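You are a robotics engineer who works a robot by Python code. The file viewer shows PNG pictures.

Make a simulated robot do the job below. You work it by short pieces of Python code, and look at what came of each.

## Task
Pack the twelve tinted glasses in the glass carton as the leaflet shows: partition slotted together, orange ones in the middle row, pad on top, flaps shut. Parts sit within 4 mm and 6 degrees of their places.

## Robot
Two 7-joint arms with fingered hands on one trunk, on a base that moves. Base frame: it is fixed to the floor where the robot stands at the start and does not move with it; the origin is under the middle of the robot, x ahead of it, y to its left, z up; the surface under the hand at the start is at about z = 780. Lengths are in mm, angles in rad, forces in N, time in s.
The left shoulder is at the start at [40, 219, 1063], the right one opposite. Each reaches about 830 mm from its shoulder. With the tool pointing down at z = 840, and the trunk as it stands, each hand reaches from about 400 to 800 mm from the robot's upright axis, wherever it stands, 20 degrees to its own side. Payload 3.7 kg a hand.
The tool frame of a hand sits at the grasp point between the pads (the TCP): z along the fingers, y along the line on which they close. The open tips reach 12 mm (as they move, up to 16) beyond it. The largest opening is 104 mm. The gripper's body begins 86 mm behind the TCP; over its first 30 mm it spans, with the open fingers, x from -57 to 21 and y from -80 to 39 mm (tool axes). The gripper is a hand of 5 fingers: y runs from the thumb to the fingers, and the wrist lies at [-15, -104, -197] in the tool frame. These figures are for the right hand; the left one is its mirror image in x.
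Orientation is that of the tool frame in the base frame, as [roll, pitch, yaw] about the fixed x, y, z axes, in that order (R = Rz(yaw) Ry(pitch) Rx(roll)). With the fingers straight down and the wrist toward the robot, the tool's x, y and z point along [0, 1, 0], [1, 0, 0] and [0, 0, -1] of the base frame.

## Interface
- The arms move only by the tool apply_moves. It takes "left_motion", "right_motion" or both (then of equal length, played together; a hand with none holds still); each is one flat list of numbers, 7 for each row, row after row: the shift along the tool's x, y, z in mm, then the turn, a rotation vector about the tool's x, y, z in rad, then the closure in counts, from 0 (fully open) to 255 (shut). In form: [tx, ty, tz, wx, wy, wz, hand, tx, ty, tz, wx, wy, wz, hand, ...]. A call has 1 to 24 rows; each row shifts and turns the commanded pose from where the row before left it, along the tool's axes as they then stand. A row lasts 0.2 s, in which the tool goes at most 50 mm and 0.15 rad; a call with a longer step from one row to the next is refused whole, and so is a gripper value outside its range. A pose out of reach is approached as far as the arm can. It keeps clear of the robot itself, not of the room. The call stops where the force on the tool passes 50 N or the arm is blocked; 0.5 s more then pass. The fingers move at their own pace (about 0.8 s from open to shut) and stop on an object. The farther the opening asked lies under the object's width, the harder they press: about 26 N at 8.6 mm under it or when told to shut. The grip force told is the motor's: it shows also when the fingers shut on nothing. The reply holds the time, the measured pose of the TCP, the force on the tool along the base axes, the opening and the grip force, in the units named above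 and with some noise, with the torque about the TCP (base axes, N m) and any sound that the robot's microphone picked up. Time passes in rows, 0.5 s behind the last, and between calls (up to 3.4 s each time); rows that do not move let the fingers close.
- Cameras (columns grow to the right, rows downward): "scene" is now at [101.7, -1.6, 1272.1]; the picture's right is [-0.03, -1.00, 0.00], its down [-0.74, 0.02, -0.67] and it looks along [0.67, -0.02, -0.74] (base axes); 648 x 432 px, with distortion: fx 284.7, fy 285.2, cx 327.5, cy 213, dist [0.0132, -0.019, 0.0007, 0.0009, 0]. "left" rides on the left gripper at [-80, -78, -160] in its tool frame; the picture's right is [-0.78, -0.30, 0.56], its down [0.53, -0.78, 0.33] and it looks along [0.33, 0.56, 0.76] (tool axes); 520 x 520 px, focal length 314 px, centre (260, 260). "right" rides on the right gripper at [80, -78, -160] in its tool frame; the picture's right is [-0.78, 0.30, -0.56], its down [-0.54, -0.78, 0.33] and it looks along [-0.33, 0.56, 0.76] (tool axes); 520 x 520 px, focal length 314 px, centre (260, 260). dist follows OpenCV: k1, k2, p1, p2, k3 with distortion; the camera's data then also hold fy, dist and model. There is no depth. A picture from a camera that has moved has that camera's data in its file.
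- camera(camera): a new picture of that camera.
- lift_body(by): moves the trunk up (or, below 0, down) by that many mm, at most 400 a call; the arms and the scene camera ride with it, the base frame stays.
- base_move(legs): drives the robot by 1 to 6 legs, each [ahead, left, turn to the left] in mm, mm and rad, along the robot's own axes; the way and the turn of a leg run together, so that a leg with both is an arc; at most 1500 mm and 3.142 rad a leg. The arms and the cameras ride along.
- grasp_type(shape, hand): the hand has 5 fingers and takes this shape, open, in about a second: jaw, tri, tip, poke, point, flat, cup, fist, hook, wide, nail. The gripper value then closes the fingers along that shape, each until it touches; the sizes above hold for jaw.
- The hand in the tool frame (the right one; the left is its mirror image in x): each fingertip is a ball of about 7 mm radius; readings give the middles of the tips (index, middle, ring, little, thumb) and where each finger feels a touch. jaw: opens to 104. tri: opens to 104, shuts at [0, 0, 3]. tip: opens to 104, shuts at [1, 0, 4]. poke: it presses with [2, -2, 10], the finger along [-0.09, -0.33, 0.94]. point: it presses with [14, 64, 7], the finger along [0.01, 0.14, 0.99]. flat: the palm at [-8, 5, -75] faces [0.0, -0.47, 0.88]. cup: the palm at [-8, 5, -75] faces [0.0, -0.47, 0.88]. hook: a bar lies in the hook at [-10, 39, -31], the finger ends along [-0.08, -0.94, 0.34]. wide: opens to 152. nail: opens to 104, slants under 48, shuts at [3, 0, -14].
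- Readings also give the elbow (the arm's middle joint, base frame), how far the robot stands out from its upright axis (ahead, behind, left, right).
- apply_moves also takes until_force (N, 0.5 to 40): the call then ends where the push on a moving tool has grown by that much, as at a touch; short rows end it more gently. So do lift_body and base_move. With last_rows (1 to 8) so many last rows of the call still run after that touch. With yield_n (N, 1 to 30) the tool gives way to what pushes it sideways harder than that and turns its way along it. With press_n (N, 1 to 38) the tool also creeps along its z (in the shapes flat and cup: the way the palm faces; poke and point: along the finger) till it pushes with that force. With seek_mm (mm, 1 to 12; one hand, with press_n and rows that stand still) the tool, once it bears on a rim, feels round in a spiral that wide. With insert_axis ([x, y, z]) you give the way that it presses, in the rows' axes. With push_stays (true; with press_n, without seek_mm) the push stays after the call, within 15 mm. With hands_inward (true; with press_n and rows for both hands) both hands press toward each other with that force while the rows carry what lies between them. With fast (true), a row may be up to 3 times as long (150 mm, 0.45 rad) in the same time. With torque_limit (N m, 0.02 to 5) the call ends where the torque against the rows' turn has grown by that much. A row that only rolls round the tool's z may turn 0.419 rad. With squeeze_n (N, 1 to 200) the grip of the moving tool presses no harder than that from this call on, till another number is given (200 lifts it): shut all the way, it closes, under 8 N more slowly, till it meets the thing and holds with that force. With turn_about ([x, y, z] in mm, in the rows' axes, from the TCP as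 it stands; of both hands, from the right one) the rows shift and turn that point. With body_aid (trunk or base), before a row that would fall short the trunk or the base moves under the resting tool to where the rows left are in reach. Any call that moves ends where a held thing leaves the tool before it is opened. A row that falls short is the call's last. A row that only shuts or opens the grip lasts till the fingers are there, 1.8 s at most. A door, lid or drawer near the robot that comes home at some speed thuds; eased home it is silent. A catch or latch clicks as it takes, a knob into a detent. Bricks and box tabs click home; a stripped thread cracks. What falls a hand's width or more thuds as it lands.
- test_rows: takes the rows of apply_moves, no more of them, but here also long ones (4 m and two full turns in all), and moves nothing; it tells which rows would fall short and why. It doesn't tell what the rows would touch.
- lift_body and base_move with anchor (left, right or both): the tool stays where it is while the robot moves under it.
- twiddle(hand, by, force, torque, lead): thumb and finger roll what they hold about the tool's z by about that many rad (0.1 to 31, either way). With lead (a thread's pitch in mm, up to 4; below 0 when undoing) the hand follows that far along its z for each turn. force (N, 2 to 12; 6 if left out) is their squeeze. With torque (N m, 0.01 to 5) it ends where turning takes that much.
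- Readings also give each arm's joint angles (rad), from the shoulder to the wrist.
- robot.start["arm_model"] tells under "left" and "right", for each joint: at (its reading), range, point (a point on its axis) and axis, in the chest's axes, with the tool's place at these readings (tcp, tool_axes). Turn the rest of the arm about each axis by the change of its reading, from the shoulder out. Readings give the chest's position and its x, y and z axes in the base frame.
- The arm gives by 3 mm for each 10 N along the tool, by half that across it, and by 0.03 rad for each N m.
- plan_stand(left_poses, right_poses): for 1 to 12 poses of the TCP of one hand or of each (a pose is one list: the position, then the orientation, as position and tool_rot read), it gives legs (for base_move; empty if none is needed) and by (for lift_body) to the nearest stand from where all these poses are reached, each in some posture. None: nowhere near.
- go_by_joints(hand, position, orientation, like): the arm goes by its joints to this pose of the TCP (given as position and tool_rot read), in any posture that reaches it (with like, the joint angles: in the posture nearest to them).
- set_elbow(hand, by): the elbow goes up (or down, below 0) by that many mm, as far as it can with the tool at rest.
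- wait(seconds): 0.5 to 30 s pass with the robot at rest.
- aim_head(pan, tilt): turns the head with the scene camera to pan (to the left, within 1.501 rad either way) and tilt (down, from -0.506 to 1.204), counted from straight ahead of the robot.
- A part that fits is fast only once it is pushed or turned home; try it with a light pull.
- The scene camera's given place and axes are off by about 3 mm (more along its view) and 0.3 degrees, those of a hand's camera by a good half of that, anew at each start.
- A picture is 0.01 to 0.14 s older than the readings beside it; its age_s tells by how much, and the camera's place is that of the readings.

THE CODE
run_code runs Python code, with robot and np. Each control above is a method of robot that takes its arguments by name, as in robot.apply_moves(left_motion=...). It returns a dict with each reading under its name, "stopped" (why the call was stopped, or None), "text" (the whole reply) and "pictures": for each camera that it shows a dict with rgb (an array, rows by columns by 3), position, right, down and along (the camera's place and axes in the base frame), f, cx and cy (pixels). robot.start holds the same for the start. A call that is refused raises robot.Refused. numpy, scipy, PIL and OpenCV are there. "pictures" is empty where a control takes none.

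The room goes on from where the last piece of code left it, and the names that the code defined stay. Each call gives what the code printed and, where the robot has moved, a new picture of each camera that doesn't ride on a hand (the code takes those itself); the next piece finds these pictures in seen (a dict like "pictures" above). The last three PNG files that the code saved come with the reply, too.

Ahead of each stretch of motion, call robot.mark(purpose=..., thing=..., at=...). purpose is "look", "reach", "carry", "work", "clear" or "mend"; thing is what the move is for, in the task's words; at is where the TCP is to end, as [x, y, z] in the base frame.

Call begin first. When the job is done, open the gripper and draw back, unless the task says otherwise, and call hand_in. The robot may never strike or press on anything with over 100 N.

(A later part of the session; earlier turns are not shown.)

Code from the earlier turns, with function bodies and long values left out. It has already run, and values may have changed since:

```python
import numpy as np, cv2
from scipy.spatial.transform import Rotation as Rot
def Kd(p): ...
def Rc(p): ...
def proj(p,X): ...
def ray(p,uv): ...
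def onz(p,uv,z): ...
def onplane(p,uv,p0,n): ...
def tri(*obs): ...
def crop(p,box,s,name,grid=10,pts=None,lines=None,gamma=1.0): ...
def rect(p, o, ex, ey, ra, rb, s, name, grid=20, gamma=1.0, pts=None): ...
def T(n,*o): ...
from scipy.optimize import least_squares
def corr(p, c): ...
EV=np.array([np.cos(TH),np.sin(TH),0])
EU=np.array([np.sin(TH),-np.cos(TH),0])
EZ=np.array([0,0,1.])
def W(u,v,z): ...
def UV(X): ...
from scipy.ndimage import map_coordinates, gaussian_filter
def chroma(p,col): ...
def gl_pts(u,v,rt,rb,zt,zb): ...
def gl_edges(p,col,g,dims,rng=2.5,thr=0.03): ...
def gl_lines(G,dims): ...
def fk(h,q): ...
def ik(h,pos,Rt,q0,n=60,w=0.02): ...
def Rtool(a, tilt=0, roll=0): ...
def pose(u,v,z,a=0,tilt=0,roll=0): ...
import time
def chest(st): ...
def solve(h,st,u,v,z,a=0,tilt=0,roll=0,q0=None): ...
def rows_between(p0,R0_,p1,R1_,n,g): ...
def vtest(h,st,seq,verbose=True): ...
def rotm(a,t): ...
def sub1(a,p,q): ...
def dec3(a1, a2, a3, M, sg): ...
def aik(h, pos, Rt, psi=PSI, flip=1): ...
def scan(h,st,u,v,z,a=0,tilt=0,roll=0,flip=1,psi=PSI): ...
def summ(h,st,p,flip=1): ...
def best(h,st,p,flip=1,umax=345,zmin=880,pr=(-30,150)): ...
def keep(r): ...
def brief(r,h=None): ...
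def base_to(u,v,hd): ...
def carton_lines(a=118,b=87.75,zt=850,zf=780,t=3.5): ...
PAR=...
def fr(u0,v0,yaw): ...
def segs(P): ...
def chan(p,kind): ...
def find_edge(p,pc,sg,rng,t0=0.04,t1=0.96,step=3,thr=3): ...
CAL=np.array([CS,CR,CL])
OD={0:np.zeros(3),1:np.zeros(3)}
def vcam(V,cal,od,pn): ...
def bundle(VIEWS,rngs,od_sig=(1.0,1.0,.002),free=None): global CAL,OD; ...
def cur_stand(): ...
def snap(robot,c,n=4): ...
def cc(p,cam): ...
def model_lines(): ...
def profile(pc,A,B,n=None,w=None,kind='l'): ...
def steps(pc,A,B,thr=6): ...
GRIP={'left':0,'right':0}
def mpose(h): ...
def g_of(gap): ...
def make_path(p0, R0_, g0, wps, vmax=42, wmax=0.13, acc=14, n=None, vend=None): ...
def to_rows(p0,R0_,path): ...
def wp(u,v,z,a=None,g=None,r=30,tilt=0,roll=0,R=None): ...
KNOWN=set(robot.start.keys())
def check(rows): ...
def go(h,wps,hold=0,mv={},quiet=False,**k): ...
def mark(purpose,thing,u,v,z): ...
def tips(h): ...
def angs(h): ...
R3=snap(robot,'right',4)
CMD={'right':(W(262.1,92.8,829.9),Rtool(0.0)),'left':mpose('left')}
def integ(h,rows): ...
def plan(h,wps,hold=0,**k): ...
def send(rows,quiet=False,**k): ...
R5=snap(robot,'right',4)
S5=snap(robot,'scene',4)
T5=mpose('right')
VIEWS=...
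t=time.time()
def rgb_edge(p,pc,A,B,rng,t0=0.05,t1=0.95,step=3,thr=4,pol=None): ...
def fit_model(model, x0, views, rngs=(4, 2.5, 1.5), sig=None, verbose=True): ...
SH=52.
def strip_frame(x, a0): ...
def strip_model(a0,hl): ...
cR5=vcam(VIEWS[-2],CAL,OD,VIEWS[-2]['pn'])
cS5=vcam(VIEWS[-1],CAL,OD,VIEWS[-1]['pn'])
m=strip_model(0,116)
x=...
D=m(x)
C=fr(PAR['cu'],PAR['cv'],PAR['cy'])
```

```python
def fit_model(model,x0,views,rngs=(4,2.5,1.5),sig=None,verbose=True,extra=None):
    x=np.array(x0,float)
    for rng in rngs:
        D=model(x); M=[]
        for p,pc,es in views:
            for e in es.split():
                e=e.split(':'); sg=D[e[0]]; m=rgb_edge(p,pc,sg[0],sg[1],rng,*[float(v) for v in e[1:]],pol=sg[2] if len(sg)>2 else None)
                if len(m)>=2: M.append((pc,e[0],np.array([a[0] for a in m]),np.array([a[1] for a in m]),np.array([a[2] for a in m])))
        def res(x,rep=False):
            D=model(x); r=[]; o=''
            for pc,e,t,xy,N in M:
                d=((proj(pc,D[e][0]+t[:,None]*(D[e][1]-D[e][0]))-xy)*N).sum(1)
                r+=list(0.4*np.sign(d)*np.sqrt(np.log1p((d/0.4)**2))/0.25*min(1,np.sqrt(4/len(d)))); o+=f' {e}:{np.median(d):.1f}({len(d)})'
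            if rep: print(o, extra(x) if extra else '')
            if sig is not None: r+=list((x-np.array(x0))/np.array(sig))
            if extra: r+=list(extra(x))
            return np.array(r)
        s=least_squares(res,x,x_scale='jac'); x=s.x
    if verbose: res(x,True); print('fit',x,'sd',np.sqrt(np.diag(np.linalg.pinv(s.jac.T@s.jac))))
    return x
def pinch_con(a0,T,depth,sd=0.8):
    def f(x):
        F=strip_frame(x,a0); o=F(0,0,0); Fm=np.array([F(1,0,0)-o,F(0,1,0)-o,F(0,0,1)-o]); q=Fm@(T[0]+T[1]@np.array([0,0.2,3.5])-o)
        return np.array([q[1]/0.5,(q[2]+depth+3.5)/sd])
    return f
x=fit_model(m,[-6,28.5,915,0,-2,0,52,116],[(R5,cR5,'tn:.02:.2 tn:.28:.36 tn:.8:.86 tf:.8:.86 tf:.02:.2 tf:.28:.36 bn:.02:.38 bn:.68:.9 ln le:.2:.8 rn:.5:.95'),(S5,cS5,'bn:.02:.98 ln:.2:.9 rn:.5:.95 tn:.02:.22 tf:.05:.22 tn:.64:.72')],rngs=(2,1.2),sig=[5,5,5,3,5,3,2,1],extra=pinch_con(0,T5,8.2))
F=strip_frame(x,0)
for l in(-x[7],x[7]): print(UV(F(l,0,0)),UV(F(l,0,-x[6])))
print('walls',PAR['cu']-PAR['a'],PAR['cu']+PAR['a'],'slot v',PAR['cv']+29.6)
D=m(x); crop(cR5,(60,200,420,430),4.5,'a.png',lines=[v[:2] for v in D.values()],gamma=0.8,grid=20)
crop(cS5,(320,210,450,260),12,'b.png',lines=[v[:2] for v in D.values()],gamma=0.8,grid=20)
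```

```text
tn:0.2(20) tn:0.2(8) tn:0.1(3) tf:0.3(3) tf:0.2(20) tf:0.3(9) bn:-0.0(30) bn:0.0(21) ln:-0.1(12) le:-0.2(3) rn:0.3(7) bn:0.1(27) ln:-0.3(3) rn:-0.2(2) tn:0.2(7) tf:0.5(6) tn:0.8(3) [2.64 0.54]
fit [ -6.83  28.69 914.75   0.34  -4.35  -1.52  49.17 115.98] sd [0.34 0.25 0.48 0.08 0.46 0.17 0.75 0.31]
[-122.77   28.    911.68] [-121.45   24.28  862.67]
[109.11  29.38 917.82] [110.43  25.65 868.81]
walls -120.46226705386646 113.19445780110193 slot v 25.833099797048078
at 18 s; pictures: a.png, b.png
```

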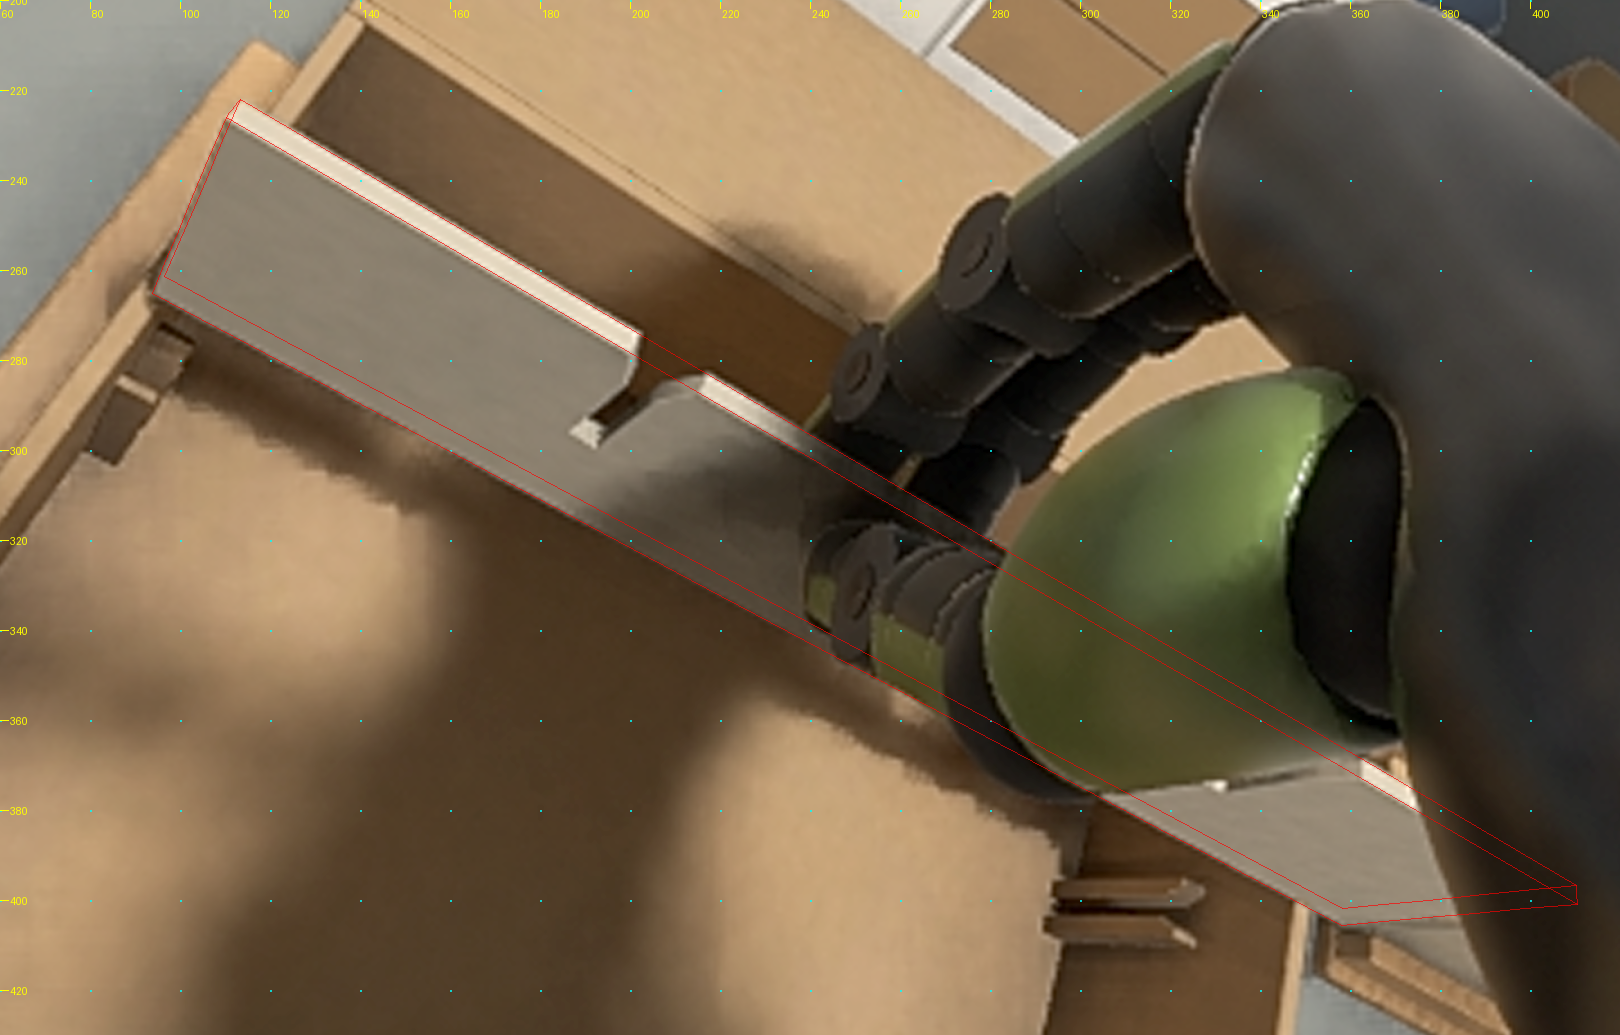

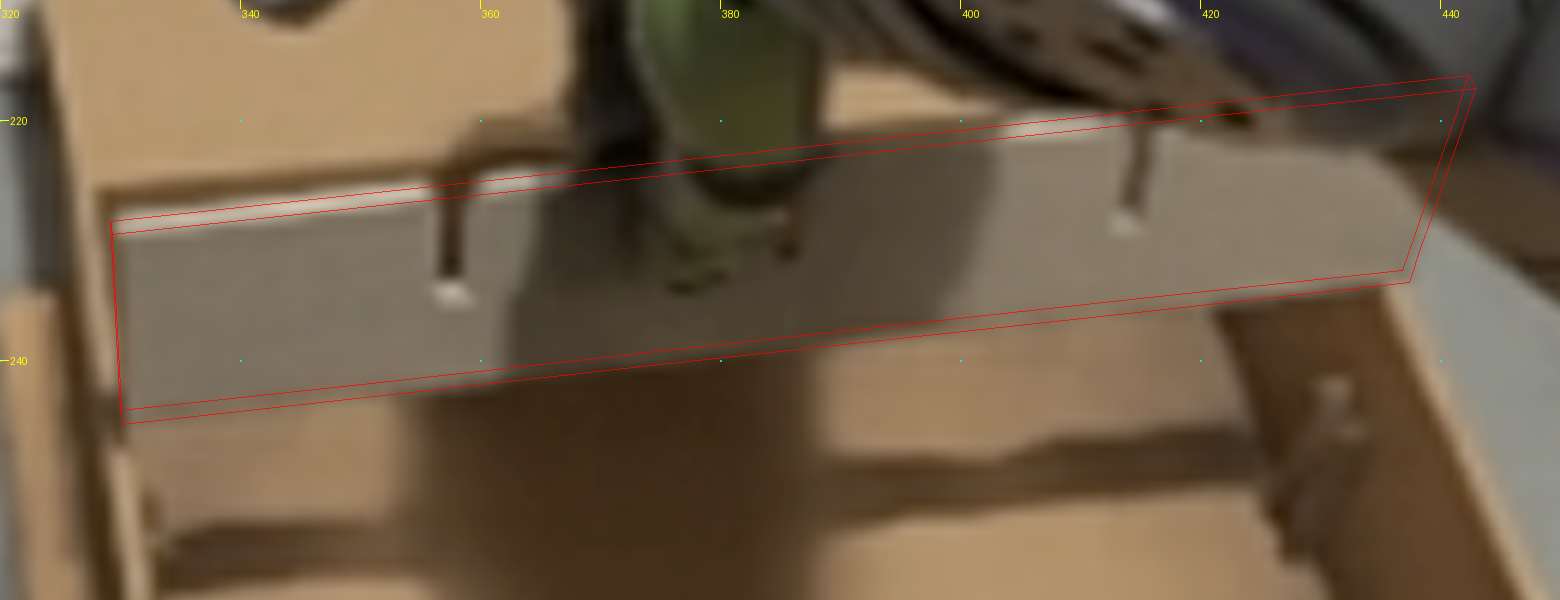

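```python
def frame_of(x,a0):
    F=strip_frame(x,a0); o=F(0,0,0); return o,np.array([F(1,0,0)-o,F(0,1,0)-o,F(0,0,1)-o]).T
def inhand(x,a0,T):
    o,Fm=frame_of(x,a0); return T[1].T@(o-T[0]),T[1].T@Fm
def tcp_for(ih,xt,a0):
    o,Fm=frame_of(xt,a0); R_=Fm@ih[1].T; return o-R_@ih[0],R_
def x_from(ih,T,a0):
    o=T[0]+T[1]@ih[0]; Fm=T[1]@ih[1]; R_=Rtool(a0); F0=np.array([-R_[:,0],R_[:,1],EZ]).T
    e=Rot.from_matrix(F0.T@Fm).as_euler('xyz',degrees=True); return np.r_[UV(o),e[2],e[0],e[1]]
def comp(h,T):
    # command that brings the measured pose to T, given the present offset between command and reading
    p,R_=mpose(h); return dict(p=CMD[h][0]+(T[0]-p),R=T[1]@R_.T@CMD[h][1])
xa=np.array([-6.75,28.2,915.8,0.42,-3.4,-1.25])
ih=inhand(xa,0,T5)
CU,CV=PAR['cu'],PAR['cv']
Tt=tcp_for(ih,[CU,CV+29.6,857.5+52,0,0,0],0)
mark('carry','long partition strip',*UV(Tt[0]-[0,0,72]))
r=go('right',[comp('right',Tt)],hold=2,acc=6)
def look_strip(ih,a0,hl,eR,eS,depth=8.2,show=True,box=(60,200,420,430)):
    T=mpose('right'); Rr=snap(robot,'right',3); Ss=snap(robot,'scene',3)
    # tie both pictures to the carton
    cR=lock(Rr,'R',eR[0]); cS=lock(Ss,'S',eS[0]); m=strip_model(a0,hl); x0=np.r_[x_from(ih,T,a0),52,hl]; print('pred',x0)
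    x=fit_model(m,x0,[(Rr,cR,eR[1]),(Ss,cS,eS[1])],rngs=(3,2,1.2),sig=[5,5,5,3,5,3,0.5,0.3],extra=pinch_con(a0,T,depth))
    F=strip_frame(x,a0)
    for l in(-x[7],x[7]): print('  end',UV(F(l,0,0)),UV(F(l,0,-x[6])))
    D=m(x); crop(cR,box,4.5,'a.png',lines=[v[:2] for v in D.values()]+model_lines()[:8],gamma=0.8,grid=20)
    crop(cS,(315,200,475,320),9,'b.png',lines=[v[:2] for v in D.values()],gamma=0.8,grid=20)
    return x,T,cR,cS
def lock(p,cam,es,sig=(.5,.5,.5,.001,.001,.001)):
    D=segs(PAR); c=CAL['SRL'.index(cam)]; x=np.zeros(6)
    for rng in(2.5,1.3):
        pc=corr(p,c+x); M=[]
        for e in es.split():
            e=e.split(':'); m=find_edge(p,pc,D[e[0]],rng,*[float(v) for v in e[1:]])
            if len(m)>=2: M.append((e[0],np.array([a[0] for a in m]),np.array([a[1] for a in m]),np.array([a[2] for a in m])))
        def res(x,rep=False):
            pc=corr(p,c+x); r=[]; o=''
            for e,t,xy,N in M:
                d=((proj(pc,D[e][0]+t[:,None]*(D[e][1]-D[e][0]))-xy)*N).sum(1)
                r+=list(0.4*np.sign(d)*np.sqrt(np.log1p((d/0.4)**2))/0.25*min(1,np.sqrt(4/len(d)))); o+=f' {e}:{np.median(d):.1f}'
            if rep: print('lock',cam,x[:3],1000*x[3:],o)
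            return np.r_[r,x/np.array(sig)]
        x=least_squares(res,x,x_scale='jac').x
    res(x,True); return corr(p,c+x)
eRL=('rimF:.02:.38 rimR:.04:.6 rimL:.04:.6 rimL:.87:.98 flR:.04:.7 ff:.02:.55 ffL pF:.02:.5','tn:.02:.2 tn:.28:.36 tn:.8:.86 tf:.8:.86 tf:.02:.2 tf:.28:.36 bn:.02:.38 bn:.68:.9 ln le:.2:.8 rn:.5:.95')
eSL=('rimR:.1:.6 flR:.3:.7 ff:.02:.08 ffL nf nfR nfL pL1 pL2 tF:.04:.7 tL','bn:.02:.98 ln:.2:.9 rn:.5:.95 tn:.02:.22 tf:.05:.22 tn:.64:.72')
x,T,cR,cS=look_strip(ih,0,115.8,eRL,eSL)
```

```text
stopped: None | t 19.5
  right uv [-20.24  24.5  900.7 ] err [-0.06  0.7   1.52] mrad [-4.65  2.97 -2.07] F [0.97 0.18 0.1 ] gap 0.3 ff 15.1 elb [ 229. -223.  969.]
  >> left_mean force: [-0.26, 0.1, 0.36] | right_mean force: [0.1, 0.03, 0.38] | right_touch: [[9.4, 1.6, 2.8], [-8.8, 1.9, 2.6], -, -, [-0.4, -1.5, 3.1]]
lock R [-0.71 -0.37 -0.73] [-0.48 -0.75 -0.06]  rimF:0.1 rimR:-0.0 rimL:0.1 rimL:-0.0 flR:-0.1 ff:0.1 ffL:-0.1 pF:0.0
lock S [-0.06 -0.04 -0.22] [-0.21 -0.12 -0.22]  rimR:0.0 flR:0.0 ff:0.0 ffL:-0.0 nf:-0.0 nfR:-0.1 nfL:0.0 pL1:0.0 pL2:0.0 tF:-0.0 tL:0.0
pred [ -0.91  23.28 909.63   0.17  -0.23  -0.02  52.   115.8 ]
 tn:0.3(21) tn:0.1(7) tn:-0.0(2) tf:0.2(20) tf:0.3(9) bn:0.1(29) bn:-0.6(7) ln:-0.4(3) le:-0.1(3) rn:-0.0(7) bn:0.5(27) ln:0.3(2) tn:0.1(7) tf:0.7(6) [ 1.67 -1.31]
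fit [ -1.32  24.37 910.52   0.59  -0.49  -1.63  51.79 115.95] sd [0.34 0.27 0.46 0.13 0.28 0.25 0.47 0.29]
  end [-117.21   23.17  907.21] [-115.73   22.74  855.45]
  end [114.57  25.56 913.82] [116.05  25.13 862.06]
at 19 s; pictures: scene, a.png, b.png
```

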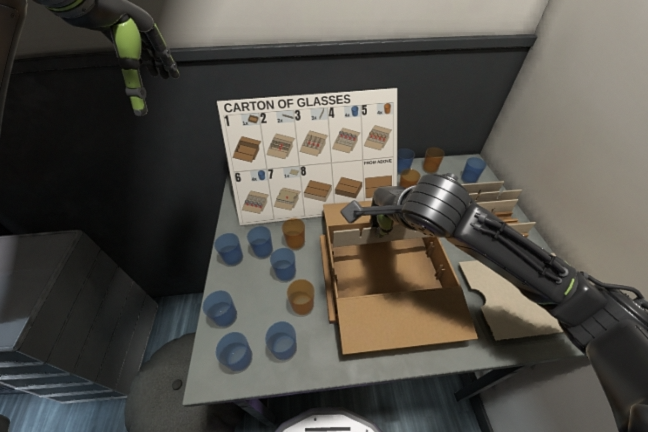

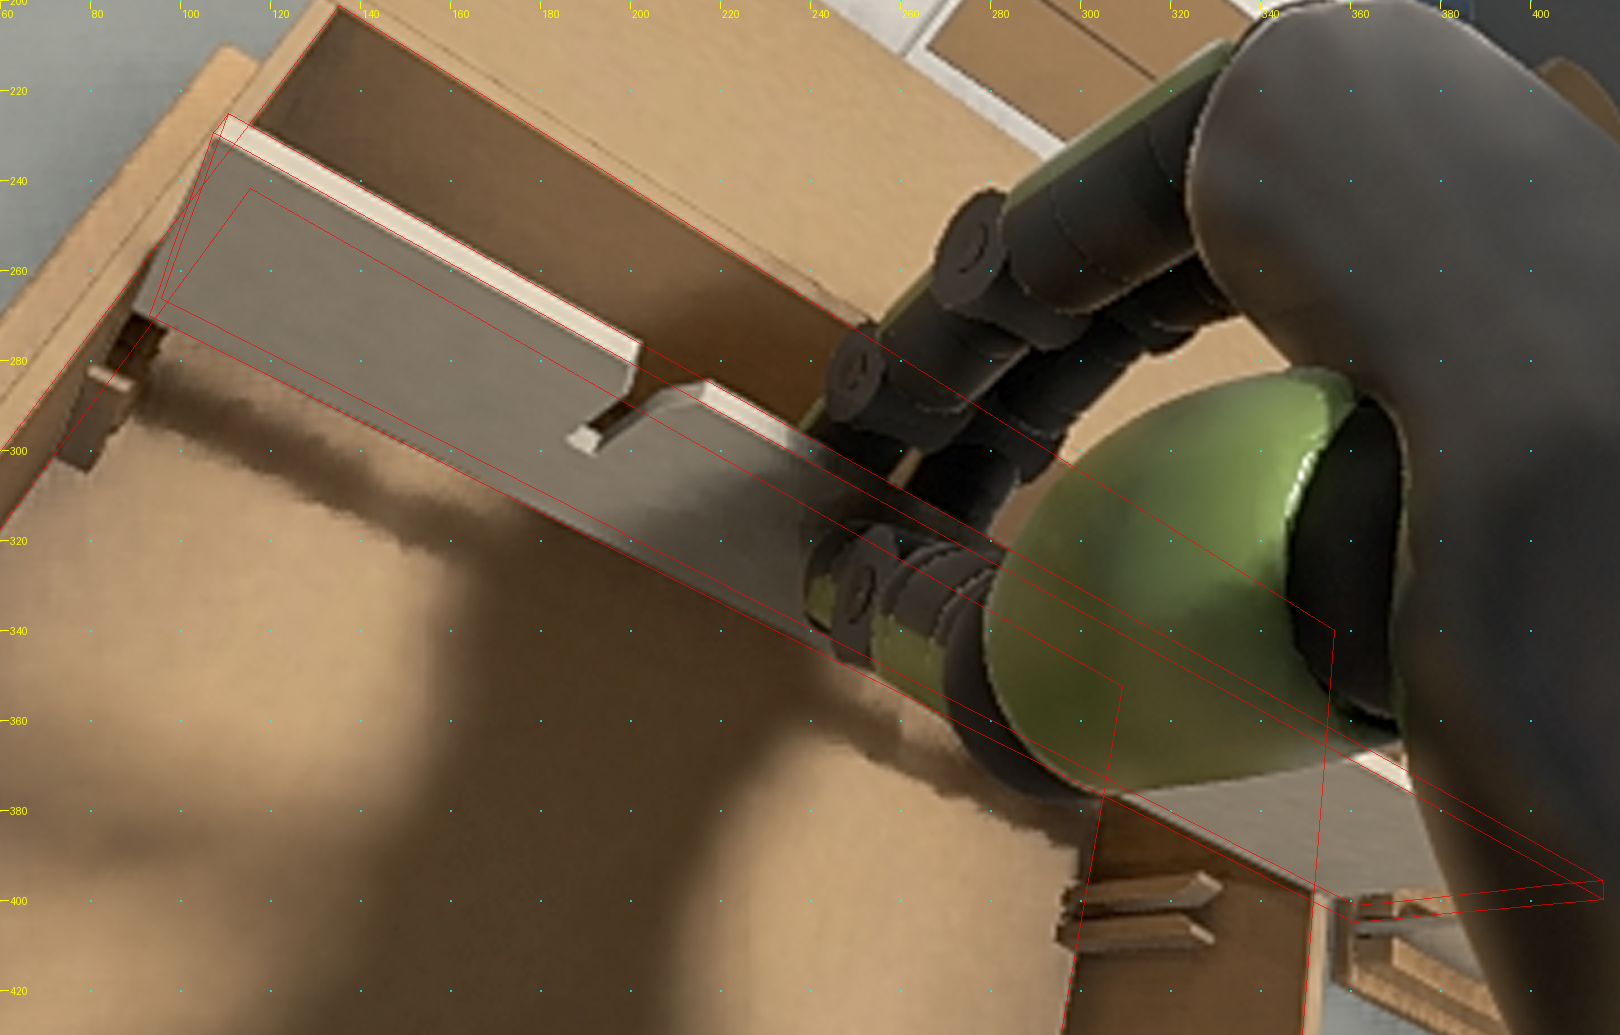

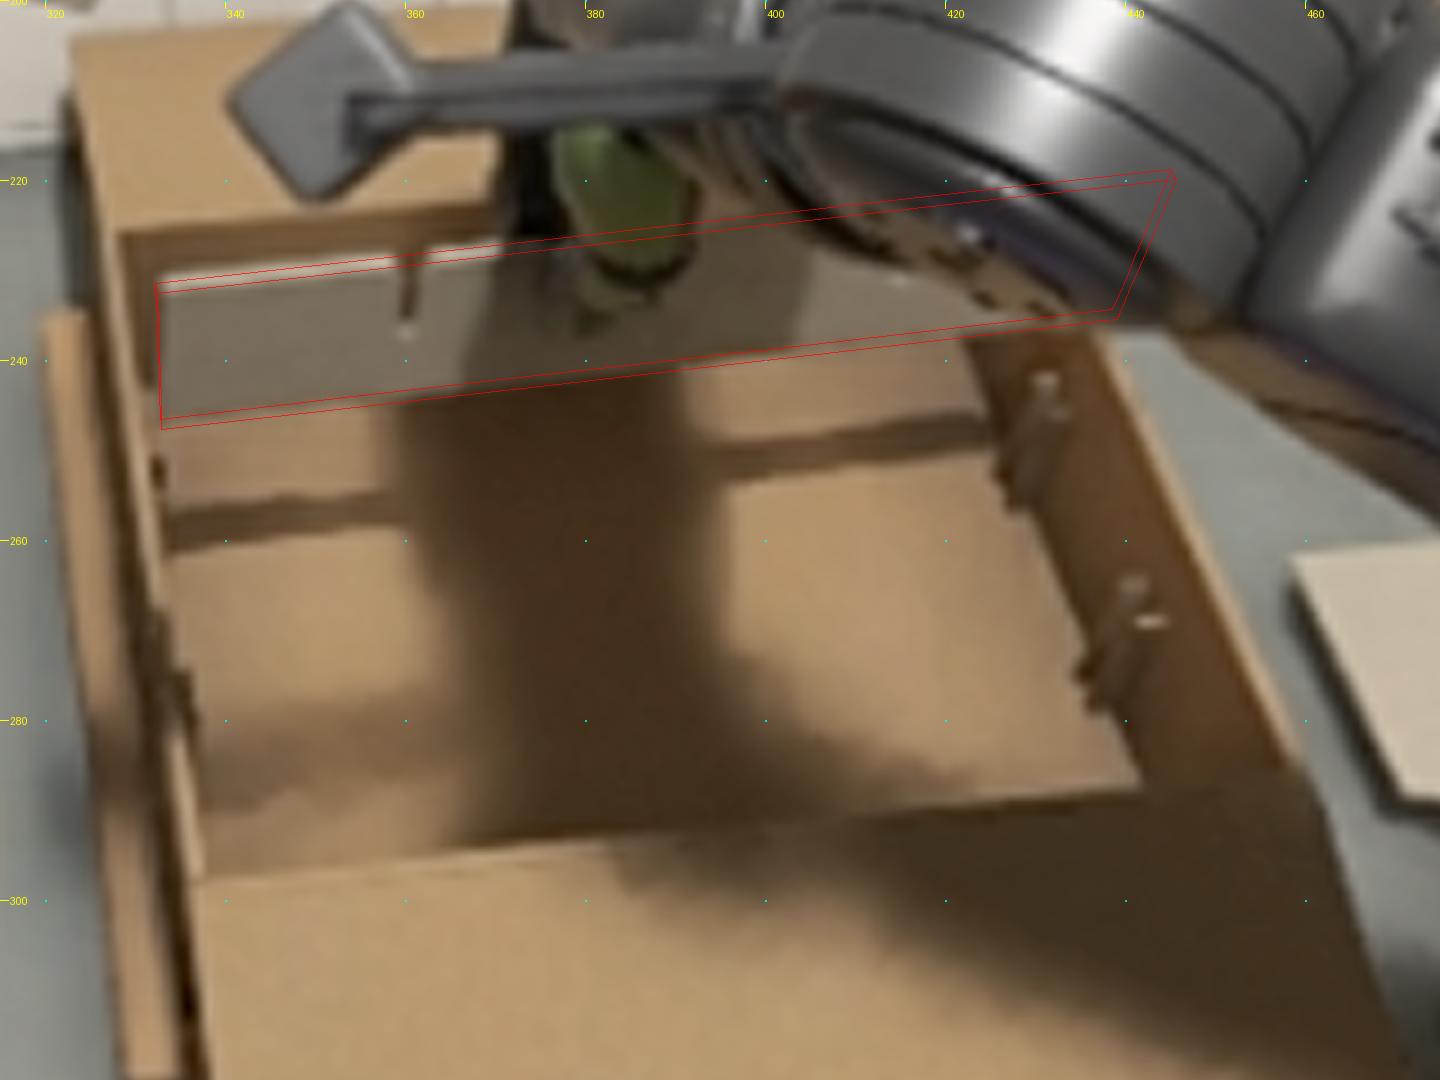

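```python
crop(cR,(70,210,140,300),12,'a.png',gamma=0.8)
crop(cR,(300,350,400,420),12,'b.png',gamma=0.8)
x=fit_model(m,[-1.5,24,910,1.5,-1,0.5,52,115.8],[(cR,cR,eRL[1]),(cS,cS,'bn:.02:.8 ln:.2:.9 tn:.02:.22 tf:.05:.22')],rngs=(4,3,2,1.2),sig=[5,5,5,3,5,3,1,0.3],extra=pinch_con(0,T,8.2))
F=strip_frame(x,0)
for l in(-x[7],x[7]): print('  end',UV(F(l,0,0)),UV(F(l,0,-x[6])))
D=m(x); crop(cR,(60,200,420,430),4.5,'c.png',lines=[v[:2] for v in D.values()],gamma=0.8,grid=20)
```

```text
tn:0.2(20) tn:0.1(6) tn:0.1(3) tf:0.2(3) tf:0.1(20) tf:0.2(9) bn:0.0(29) bn:0.0(18) ln:-0.1(12) le:0.0(3) rn:0.2(7) bn:0.2(25) ln:0.2(2) tn:0.3(7) tf:0.5(6) [ 1.53 -1.31]
fit [ -0.75  25.01 909.58   2.27  -0.46   1.15  50.78 115.97] sd [0.28 0.28 0.47 0.08 0.38 0.14 0.65 0.27]
  end [-116.6    20.41  911.91] [-117.6    19.97  861.15]
  end [115.1   29.6  907.25] [114.1   29.15 856.49]
at 19 s; pictures: a.png, b.png, c.png
```

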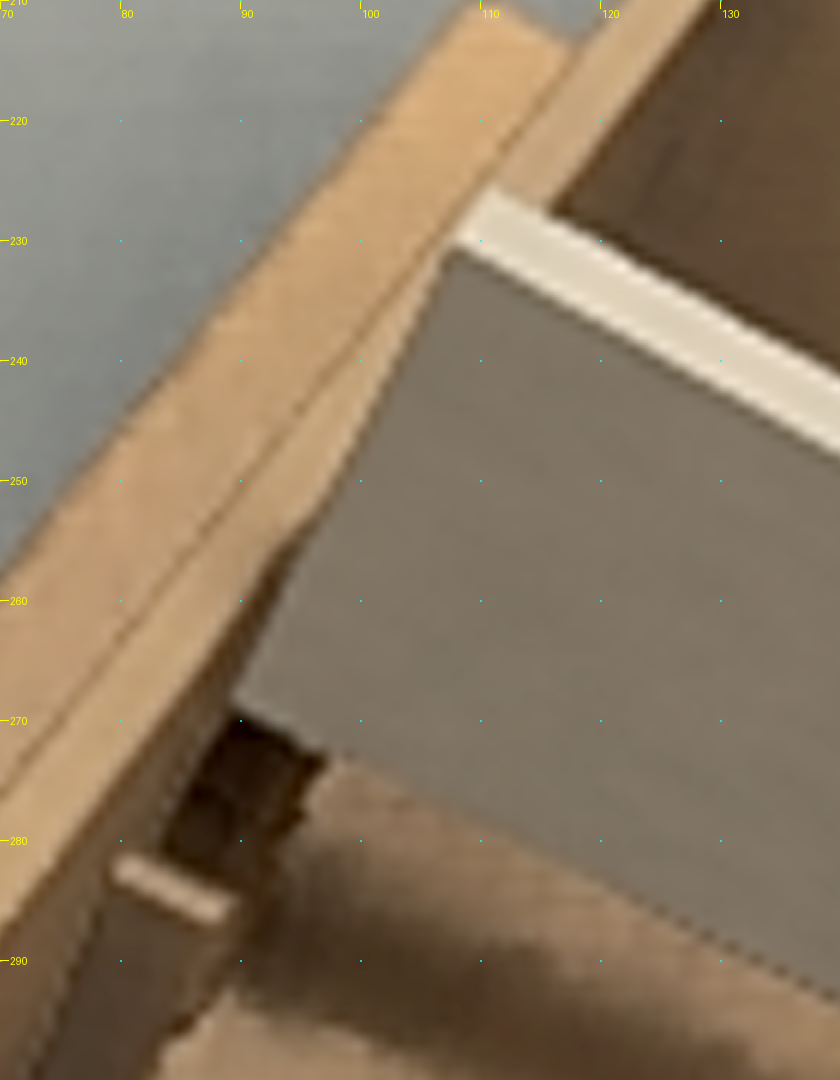

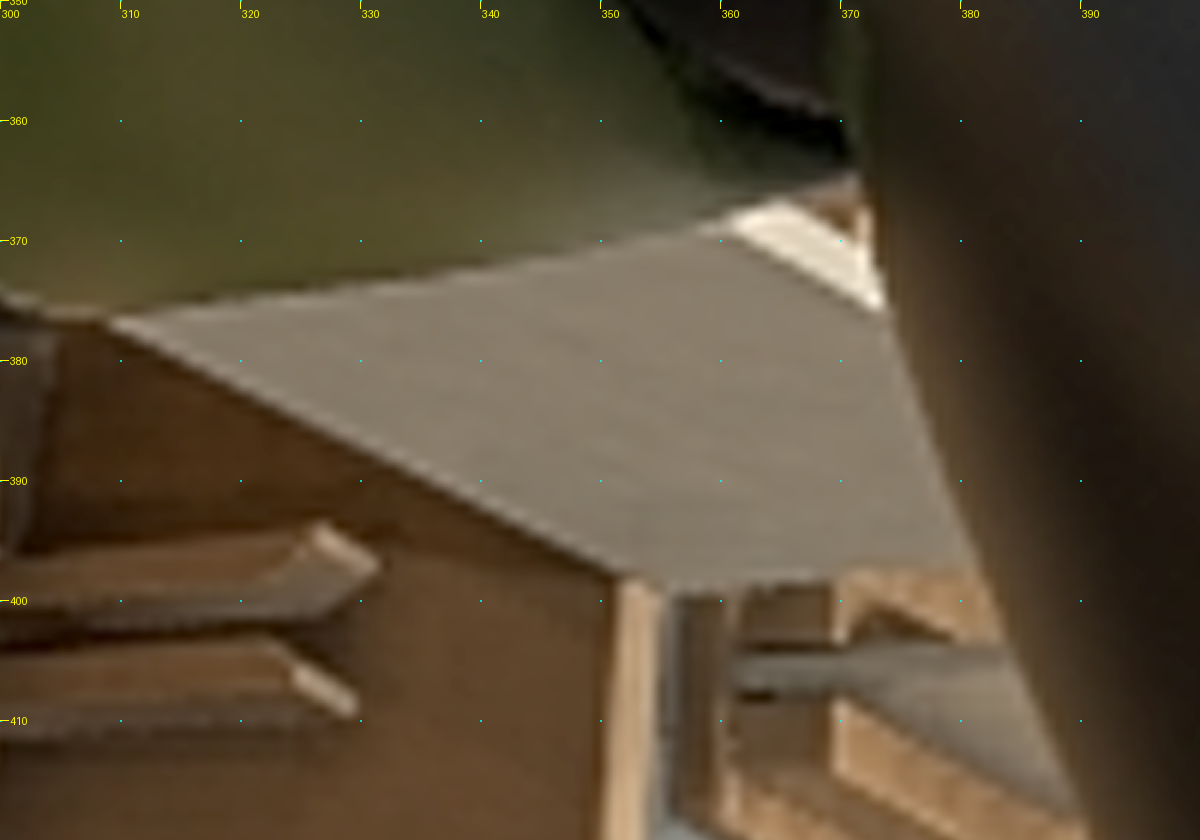

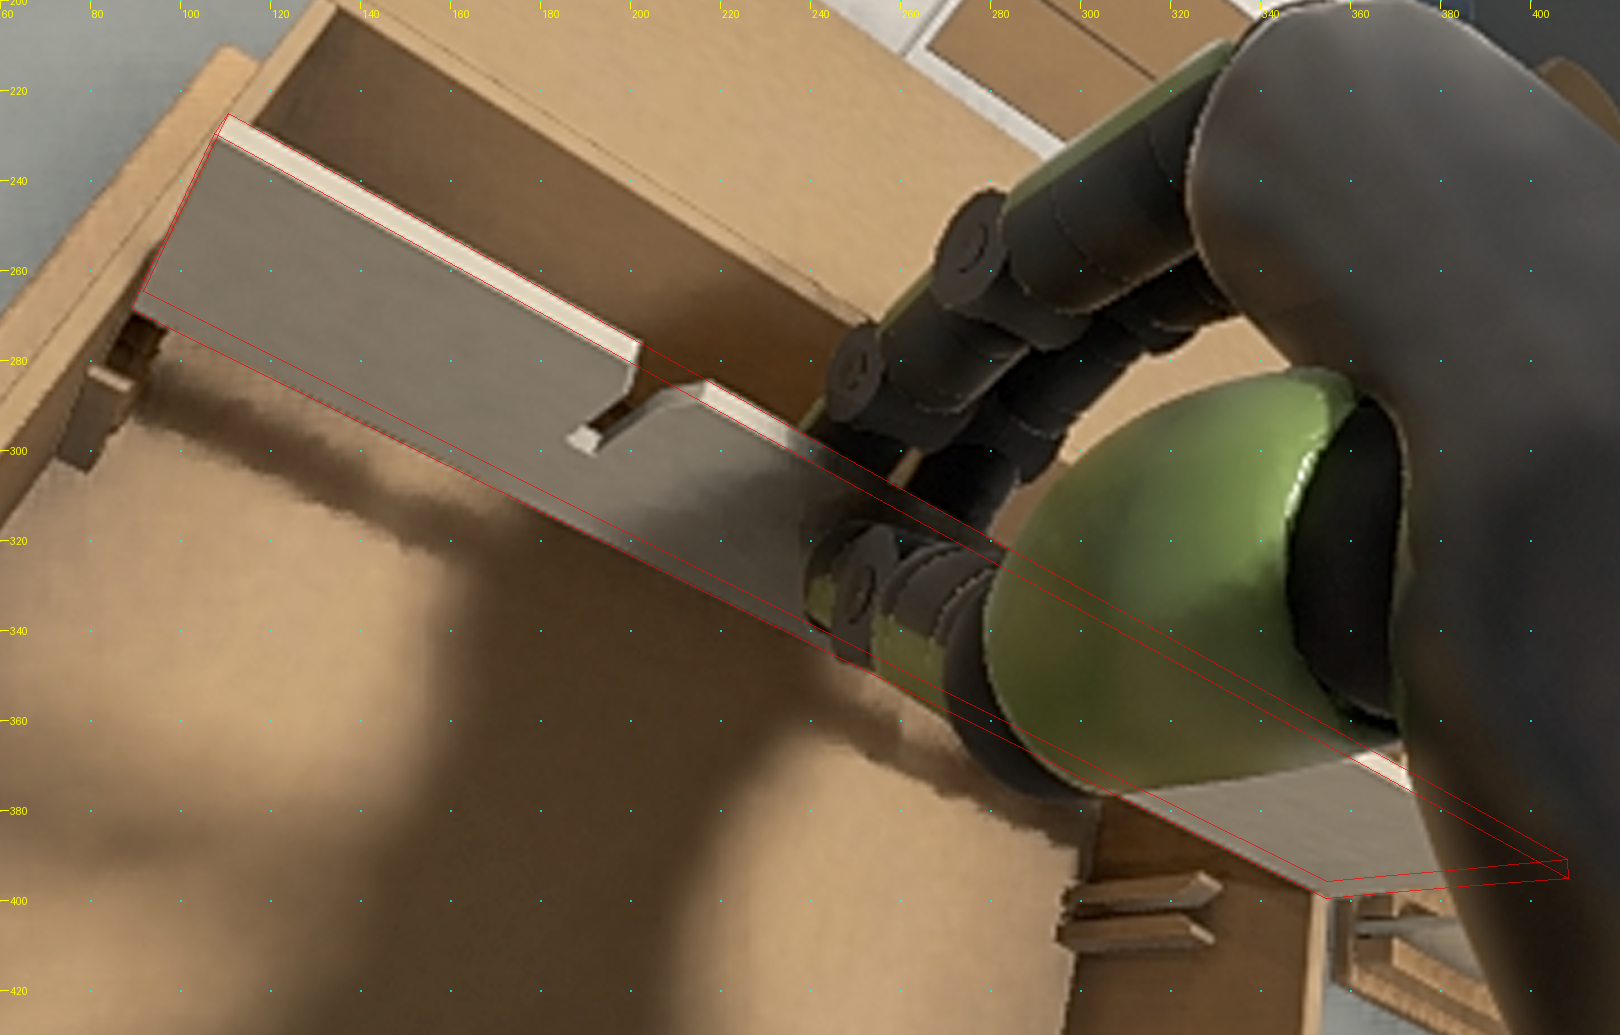

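```python
ih=inhand(x,0,T); SH=51.5
Tt=tcp_for(ih,[CU,CV+29.6,857.5+SH,0,0,0],0); print(UV(Tt[0]),UV(CMD['right'][0]))
r=go('right',[dict(p=Tt[0],R=Tt[1])],hold=2,acc=6)
eSL=('rimR:.1:.6 flR:.3:.7 ff:.02:.08 ffL nf nfR nfL pL1 pL2 tF:.04:.7 tL','bn:.02:.8 ln:.2:.9 tn:.02:.22 tf:.05:.22')
def look_strip(ih,a0,hl,eR,eS,depth=8.2,show=True,box=(60,200,420,430)):
    T=mpose('right'); Rr=snap(robot,'right',3); Ss=snap(robot,'scene',3)
    cR=lock(Rr,'R',eR[0]); cS=lock(Ss,'S',eS[0]); m=strip_model(a0,hl); x0=np.r_[x_from(ih,T,a0),SH,hl]; print('pred',x0)
    x=fit_model(m,x0,[(Rr,cR,eR[1]),(Ss,cS,eS[1])],rngs=(5,4,3,2,1.2),sig=[5,5,5,3,5,3,0.5,0.3],extra=pinch_con(a0,T,depth))
    F=strip_frame(x,a0)
    for l in(-x[7],x[7]): print('  end',UV(F(l,0,0)),UV(F(l,0,-x[6])))
    D=m(x); crop(cR,box,4.5,'a.png',lines=[v[:2] for v in D.values()],gamma=0.8,grid=20)
    crop(cS,(315,200,475,320),7,'b.png',lines=[v[:2] for v in D.values()],gamma=0.8,grid=20)
    return x,T,cR,cS
x,T,cR,cS=look_strip(ih,0,115.8,eRL,eSL)
```

```text
[-22.95  26.17 899.73] [-20.18  23.8  899.18]
stopped: None | t 20.5
  right uv [-23.13  27.05 899.7 ] err [-0.18  0.87 -0.03] mrad [-0.91 -0.25 -2.43] F [-0.    0.41 -0.4 ] gap 0.3 ff 15.4 elb [ 224. -218.  968.]
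  >> left_mean force: [0.38, 0.12, -0.06] | right_mean force: [0.05, 0.01, 0.16] | right_touch: [[8.9, 1.0, 2.9], [-9.8, 2.1, 3.3], -, -, [0.5, -2.5, 3.6]]
lock R [-0.84 -0.75 -0.84] [-0.26 -0.55 -0.44]  rimF:0.1 rimR:0.0 rimL:0.1 rimL:-0.1 flR:-0.1 ff:0.1 ffL:-0.1 pF:-0.1
lock S [-0.08 -0.05 -0.23] [-0.26 -0.13 -0.22]  rimR:-0.0 flR:0.1 ff:0.0 ffL:0.0 nf:-0.0 nfR:-0.1 nfL:-0.1 pL1:0.2 pL2:-0.0 tF:0.0 tL:0.0
pred [ -3.82  26.67 908.98  -0.14  -0.05  -0.01  51.5  115.8 ]
 tn:0.2(20) tn:0.1(6) tn:0.1(4) tf:0.1(3) tf:0.2(20) tf:0.2(9) bn:0.0(29) bn:0.1(17) ln:-0.1(12) le:-0.1(3) rn:0.1(8) bn:0.4(26) tn:0.3(7) tf:0.6(6) [ 1.92 -1.32]
fit [ -3.26  26.45 909.04  -0.29  -0.21  -0.16  51.07 116.06] sd [0.28 0.25 0.43 0.08 0.26 0.15 0.43 0.26]
  end [-119.32   27.03  908.71] [-119.18   26.84  857.64]
  end [112.8   25.87 909.37] [112.95  25.68 858.31]
at 21 s; pictures: scene, a.png, b.png
```

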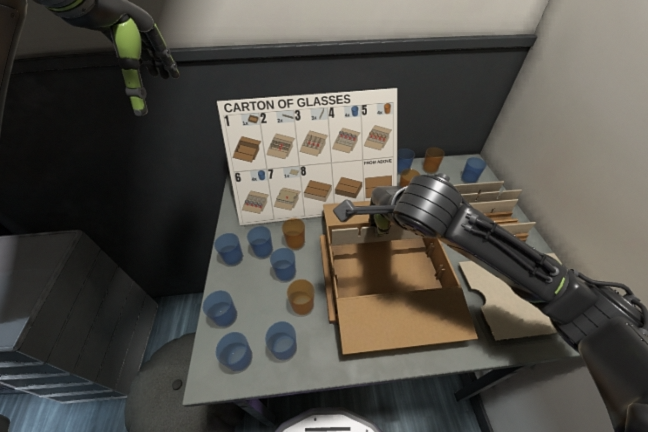

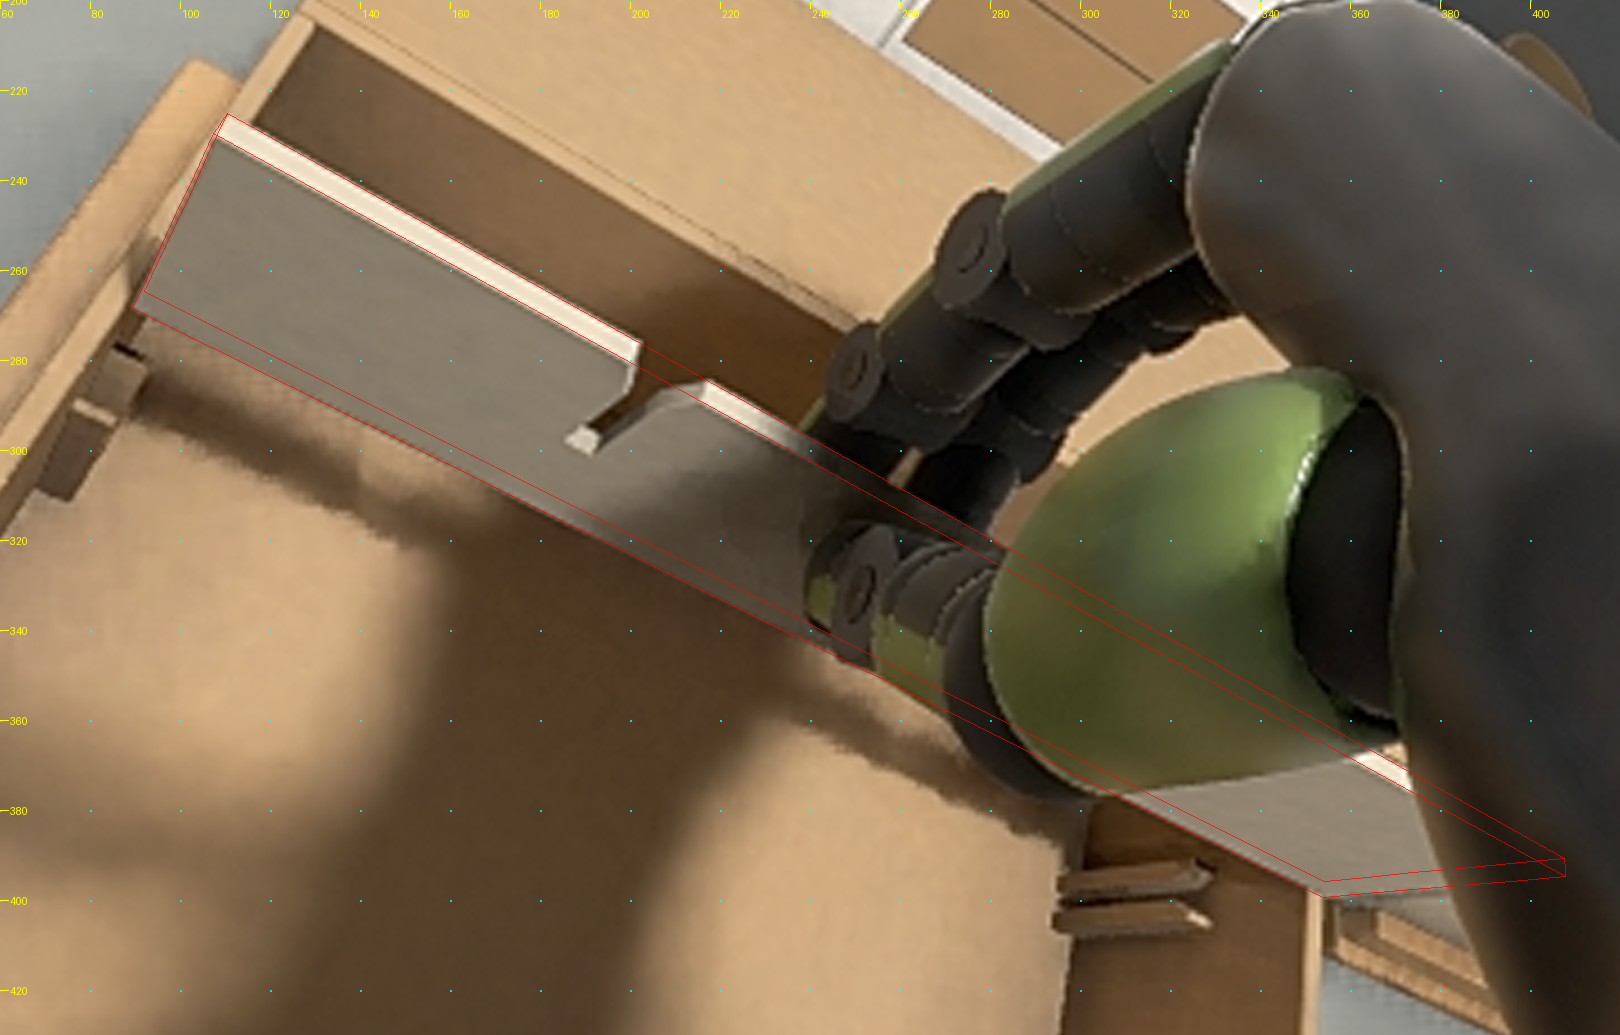

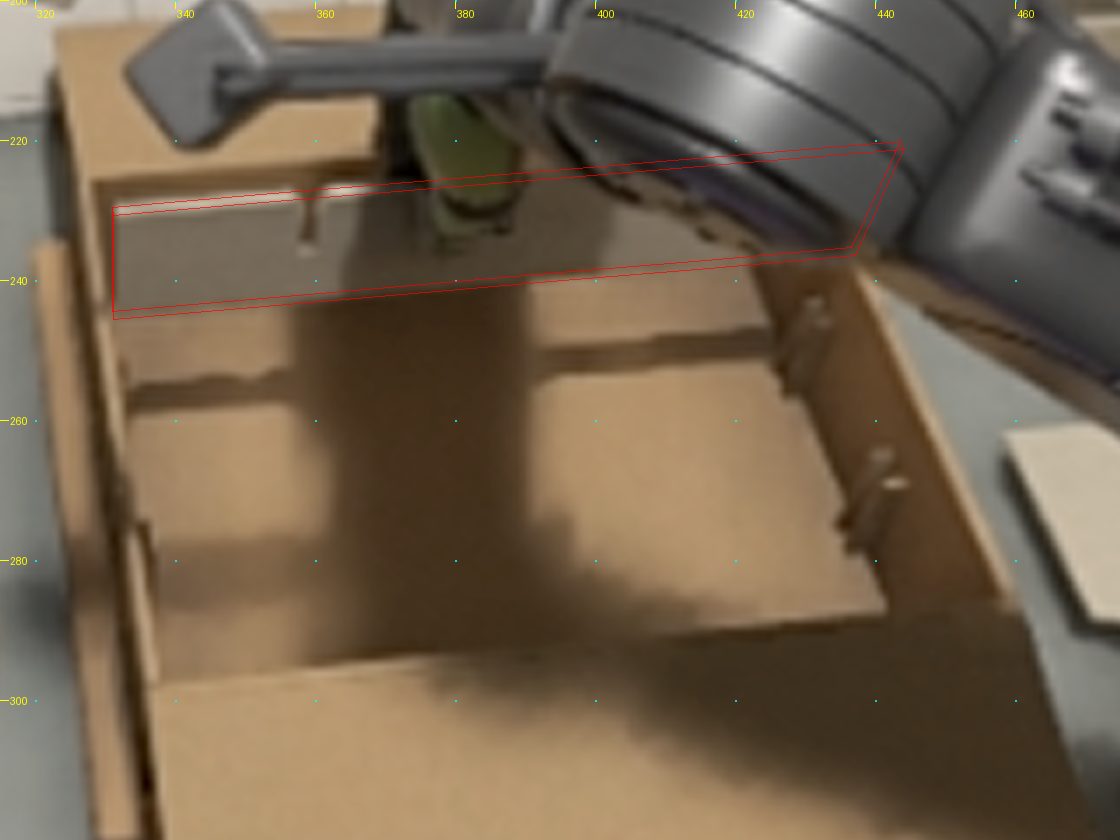

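```python
def rel(h,du=0,dv=0,dz=0,g=None,r=30,R=None):
    d=dict(p=CMD[h][0]+du*EU+dv*EV+dz*EZ,r=r)
    if g is not None: d['g']=g
    if R is not None: d['R']=R
    return d
ih=inhand(x,0,T)
r=go('right',[rel('right',-0.5,-0.3,-1,r=0.5),rel('right',-0.5,-0.3,-25)],vmax=5,acc=2,mv=dict(until_force=3))
eR2=('rimF:.02:.38 rimR:.04:.55 rimL:.04:.55 flR:.04:.6 ff:.02:.5 ffL','tn:.02:.2 tn:.28:.36 tn:.8:.86 tf:.8:.86 tf:.02:.2 tf:.28:.36 bn:.05:.38 bn:.68:.9 le:.2:.8')
x,T,cR,cS=look_strip(ih,0,115.8,eR2,eSL)
```

```text
stopped: None | t 22.4
  right uv [-23.47  27.33 875.  ] err [-0.02  1.46  0.27] mrad [-1.68  4.79 -2.42] F [0.72 0.44 0.9 ] gap 0.3 ff 14.9 elb [ 222. -226.  959.]
  >> right_touch: [[8.1, 1.0, 2.9], [-8.7, 1.7, 2.9], -, -, [0.0, -2.6, 3.1]]
lock R [ 0.44 -0.49 -0.  ] [-1.82  1.32  1.42]  rimF:0.2 rimR:-0.0 rimL:0.1 flR:-0.0 ff:0.1 ffL:0.2
lock S [ 0.35 -0.07 -0.37] [-0.    0.26  0.63]  rimR:0.0 flR:-0.0 ff:-0.0 ffL:0.2 nf:-0.1 nfR:-0.2 nfL:-0.0 pL1:-0.1 pL2:-0.2 tF:0.1 tL:-0.2
pred [ -3.56  26.75 884.24  -0.29  -0.26   0.12  51.5  115.8 ]
 tn:-0.0(17) tn:0.2(5) tf:0.1(17) tf:0.1(6) bn:-0.8(14) bn:0.2(9) le:0.0(3) bn:0.8(16) ln:0.4(3) tn:0.9(6) tf:0.3(5) [ 0.08 -1.57]
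fit [ -8.85  29.81 880.29   6.94  -1.42  18.26  51.28 115.81] sd [0.41 0.35 0.56 0.29 0.34 0.46 0.48 0.3 ]
  end [-118.02   16.52  916.58] [-133.81   13.33  867.9 ]
  end [100.33  43.1  844.  ] [ 84.53  39.9  795.32]
at 22 s; pictures: scene, a.png, b.png
```

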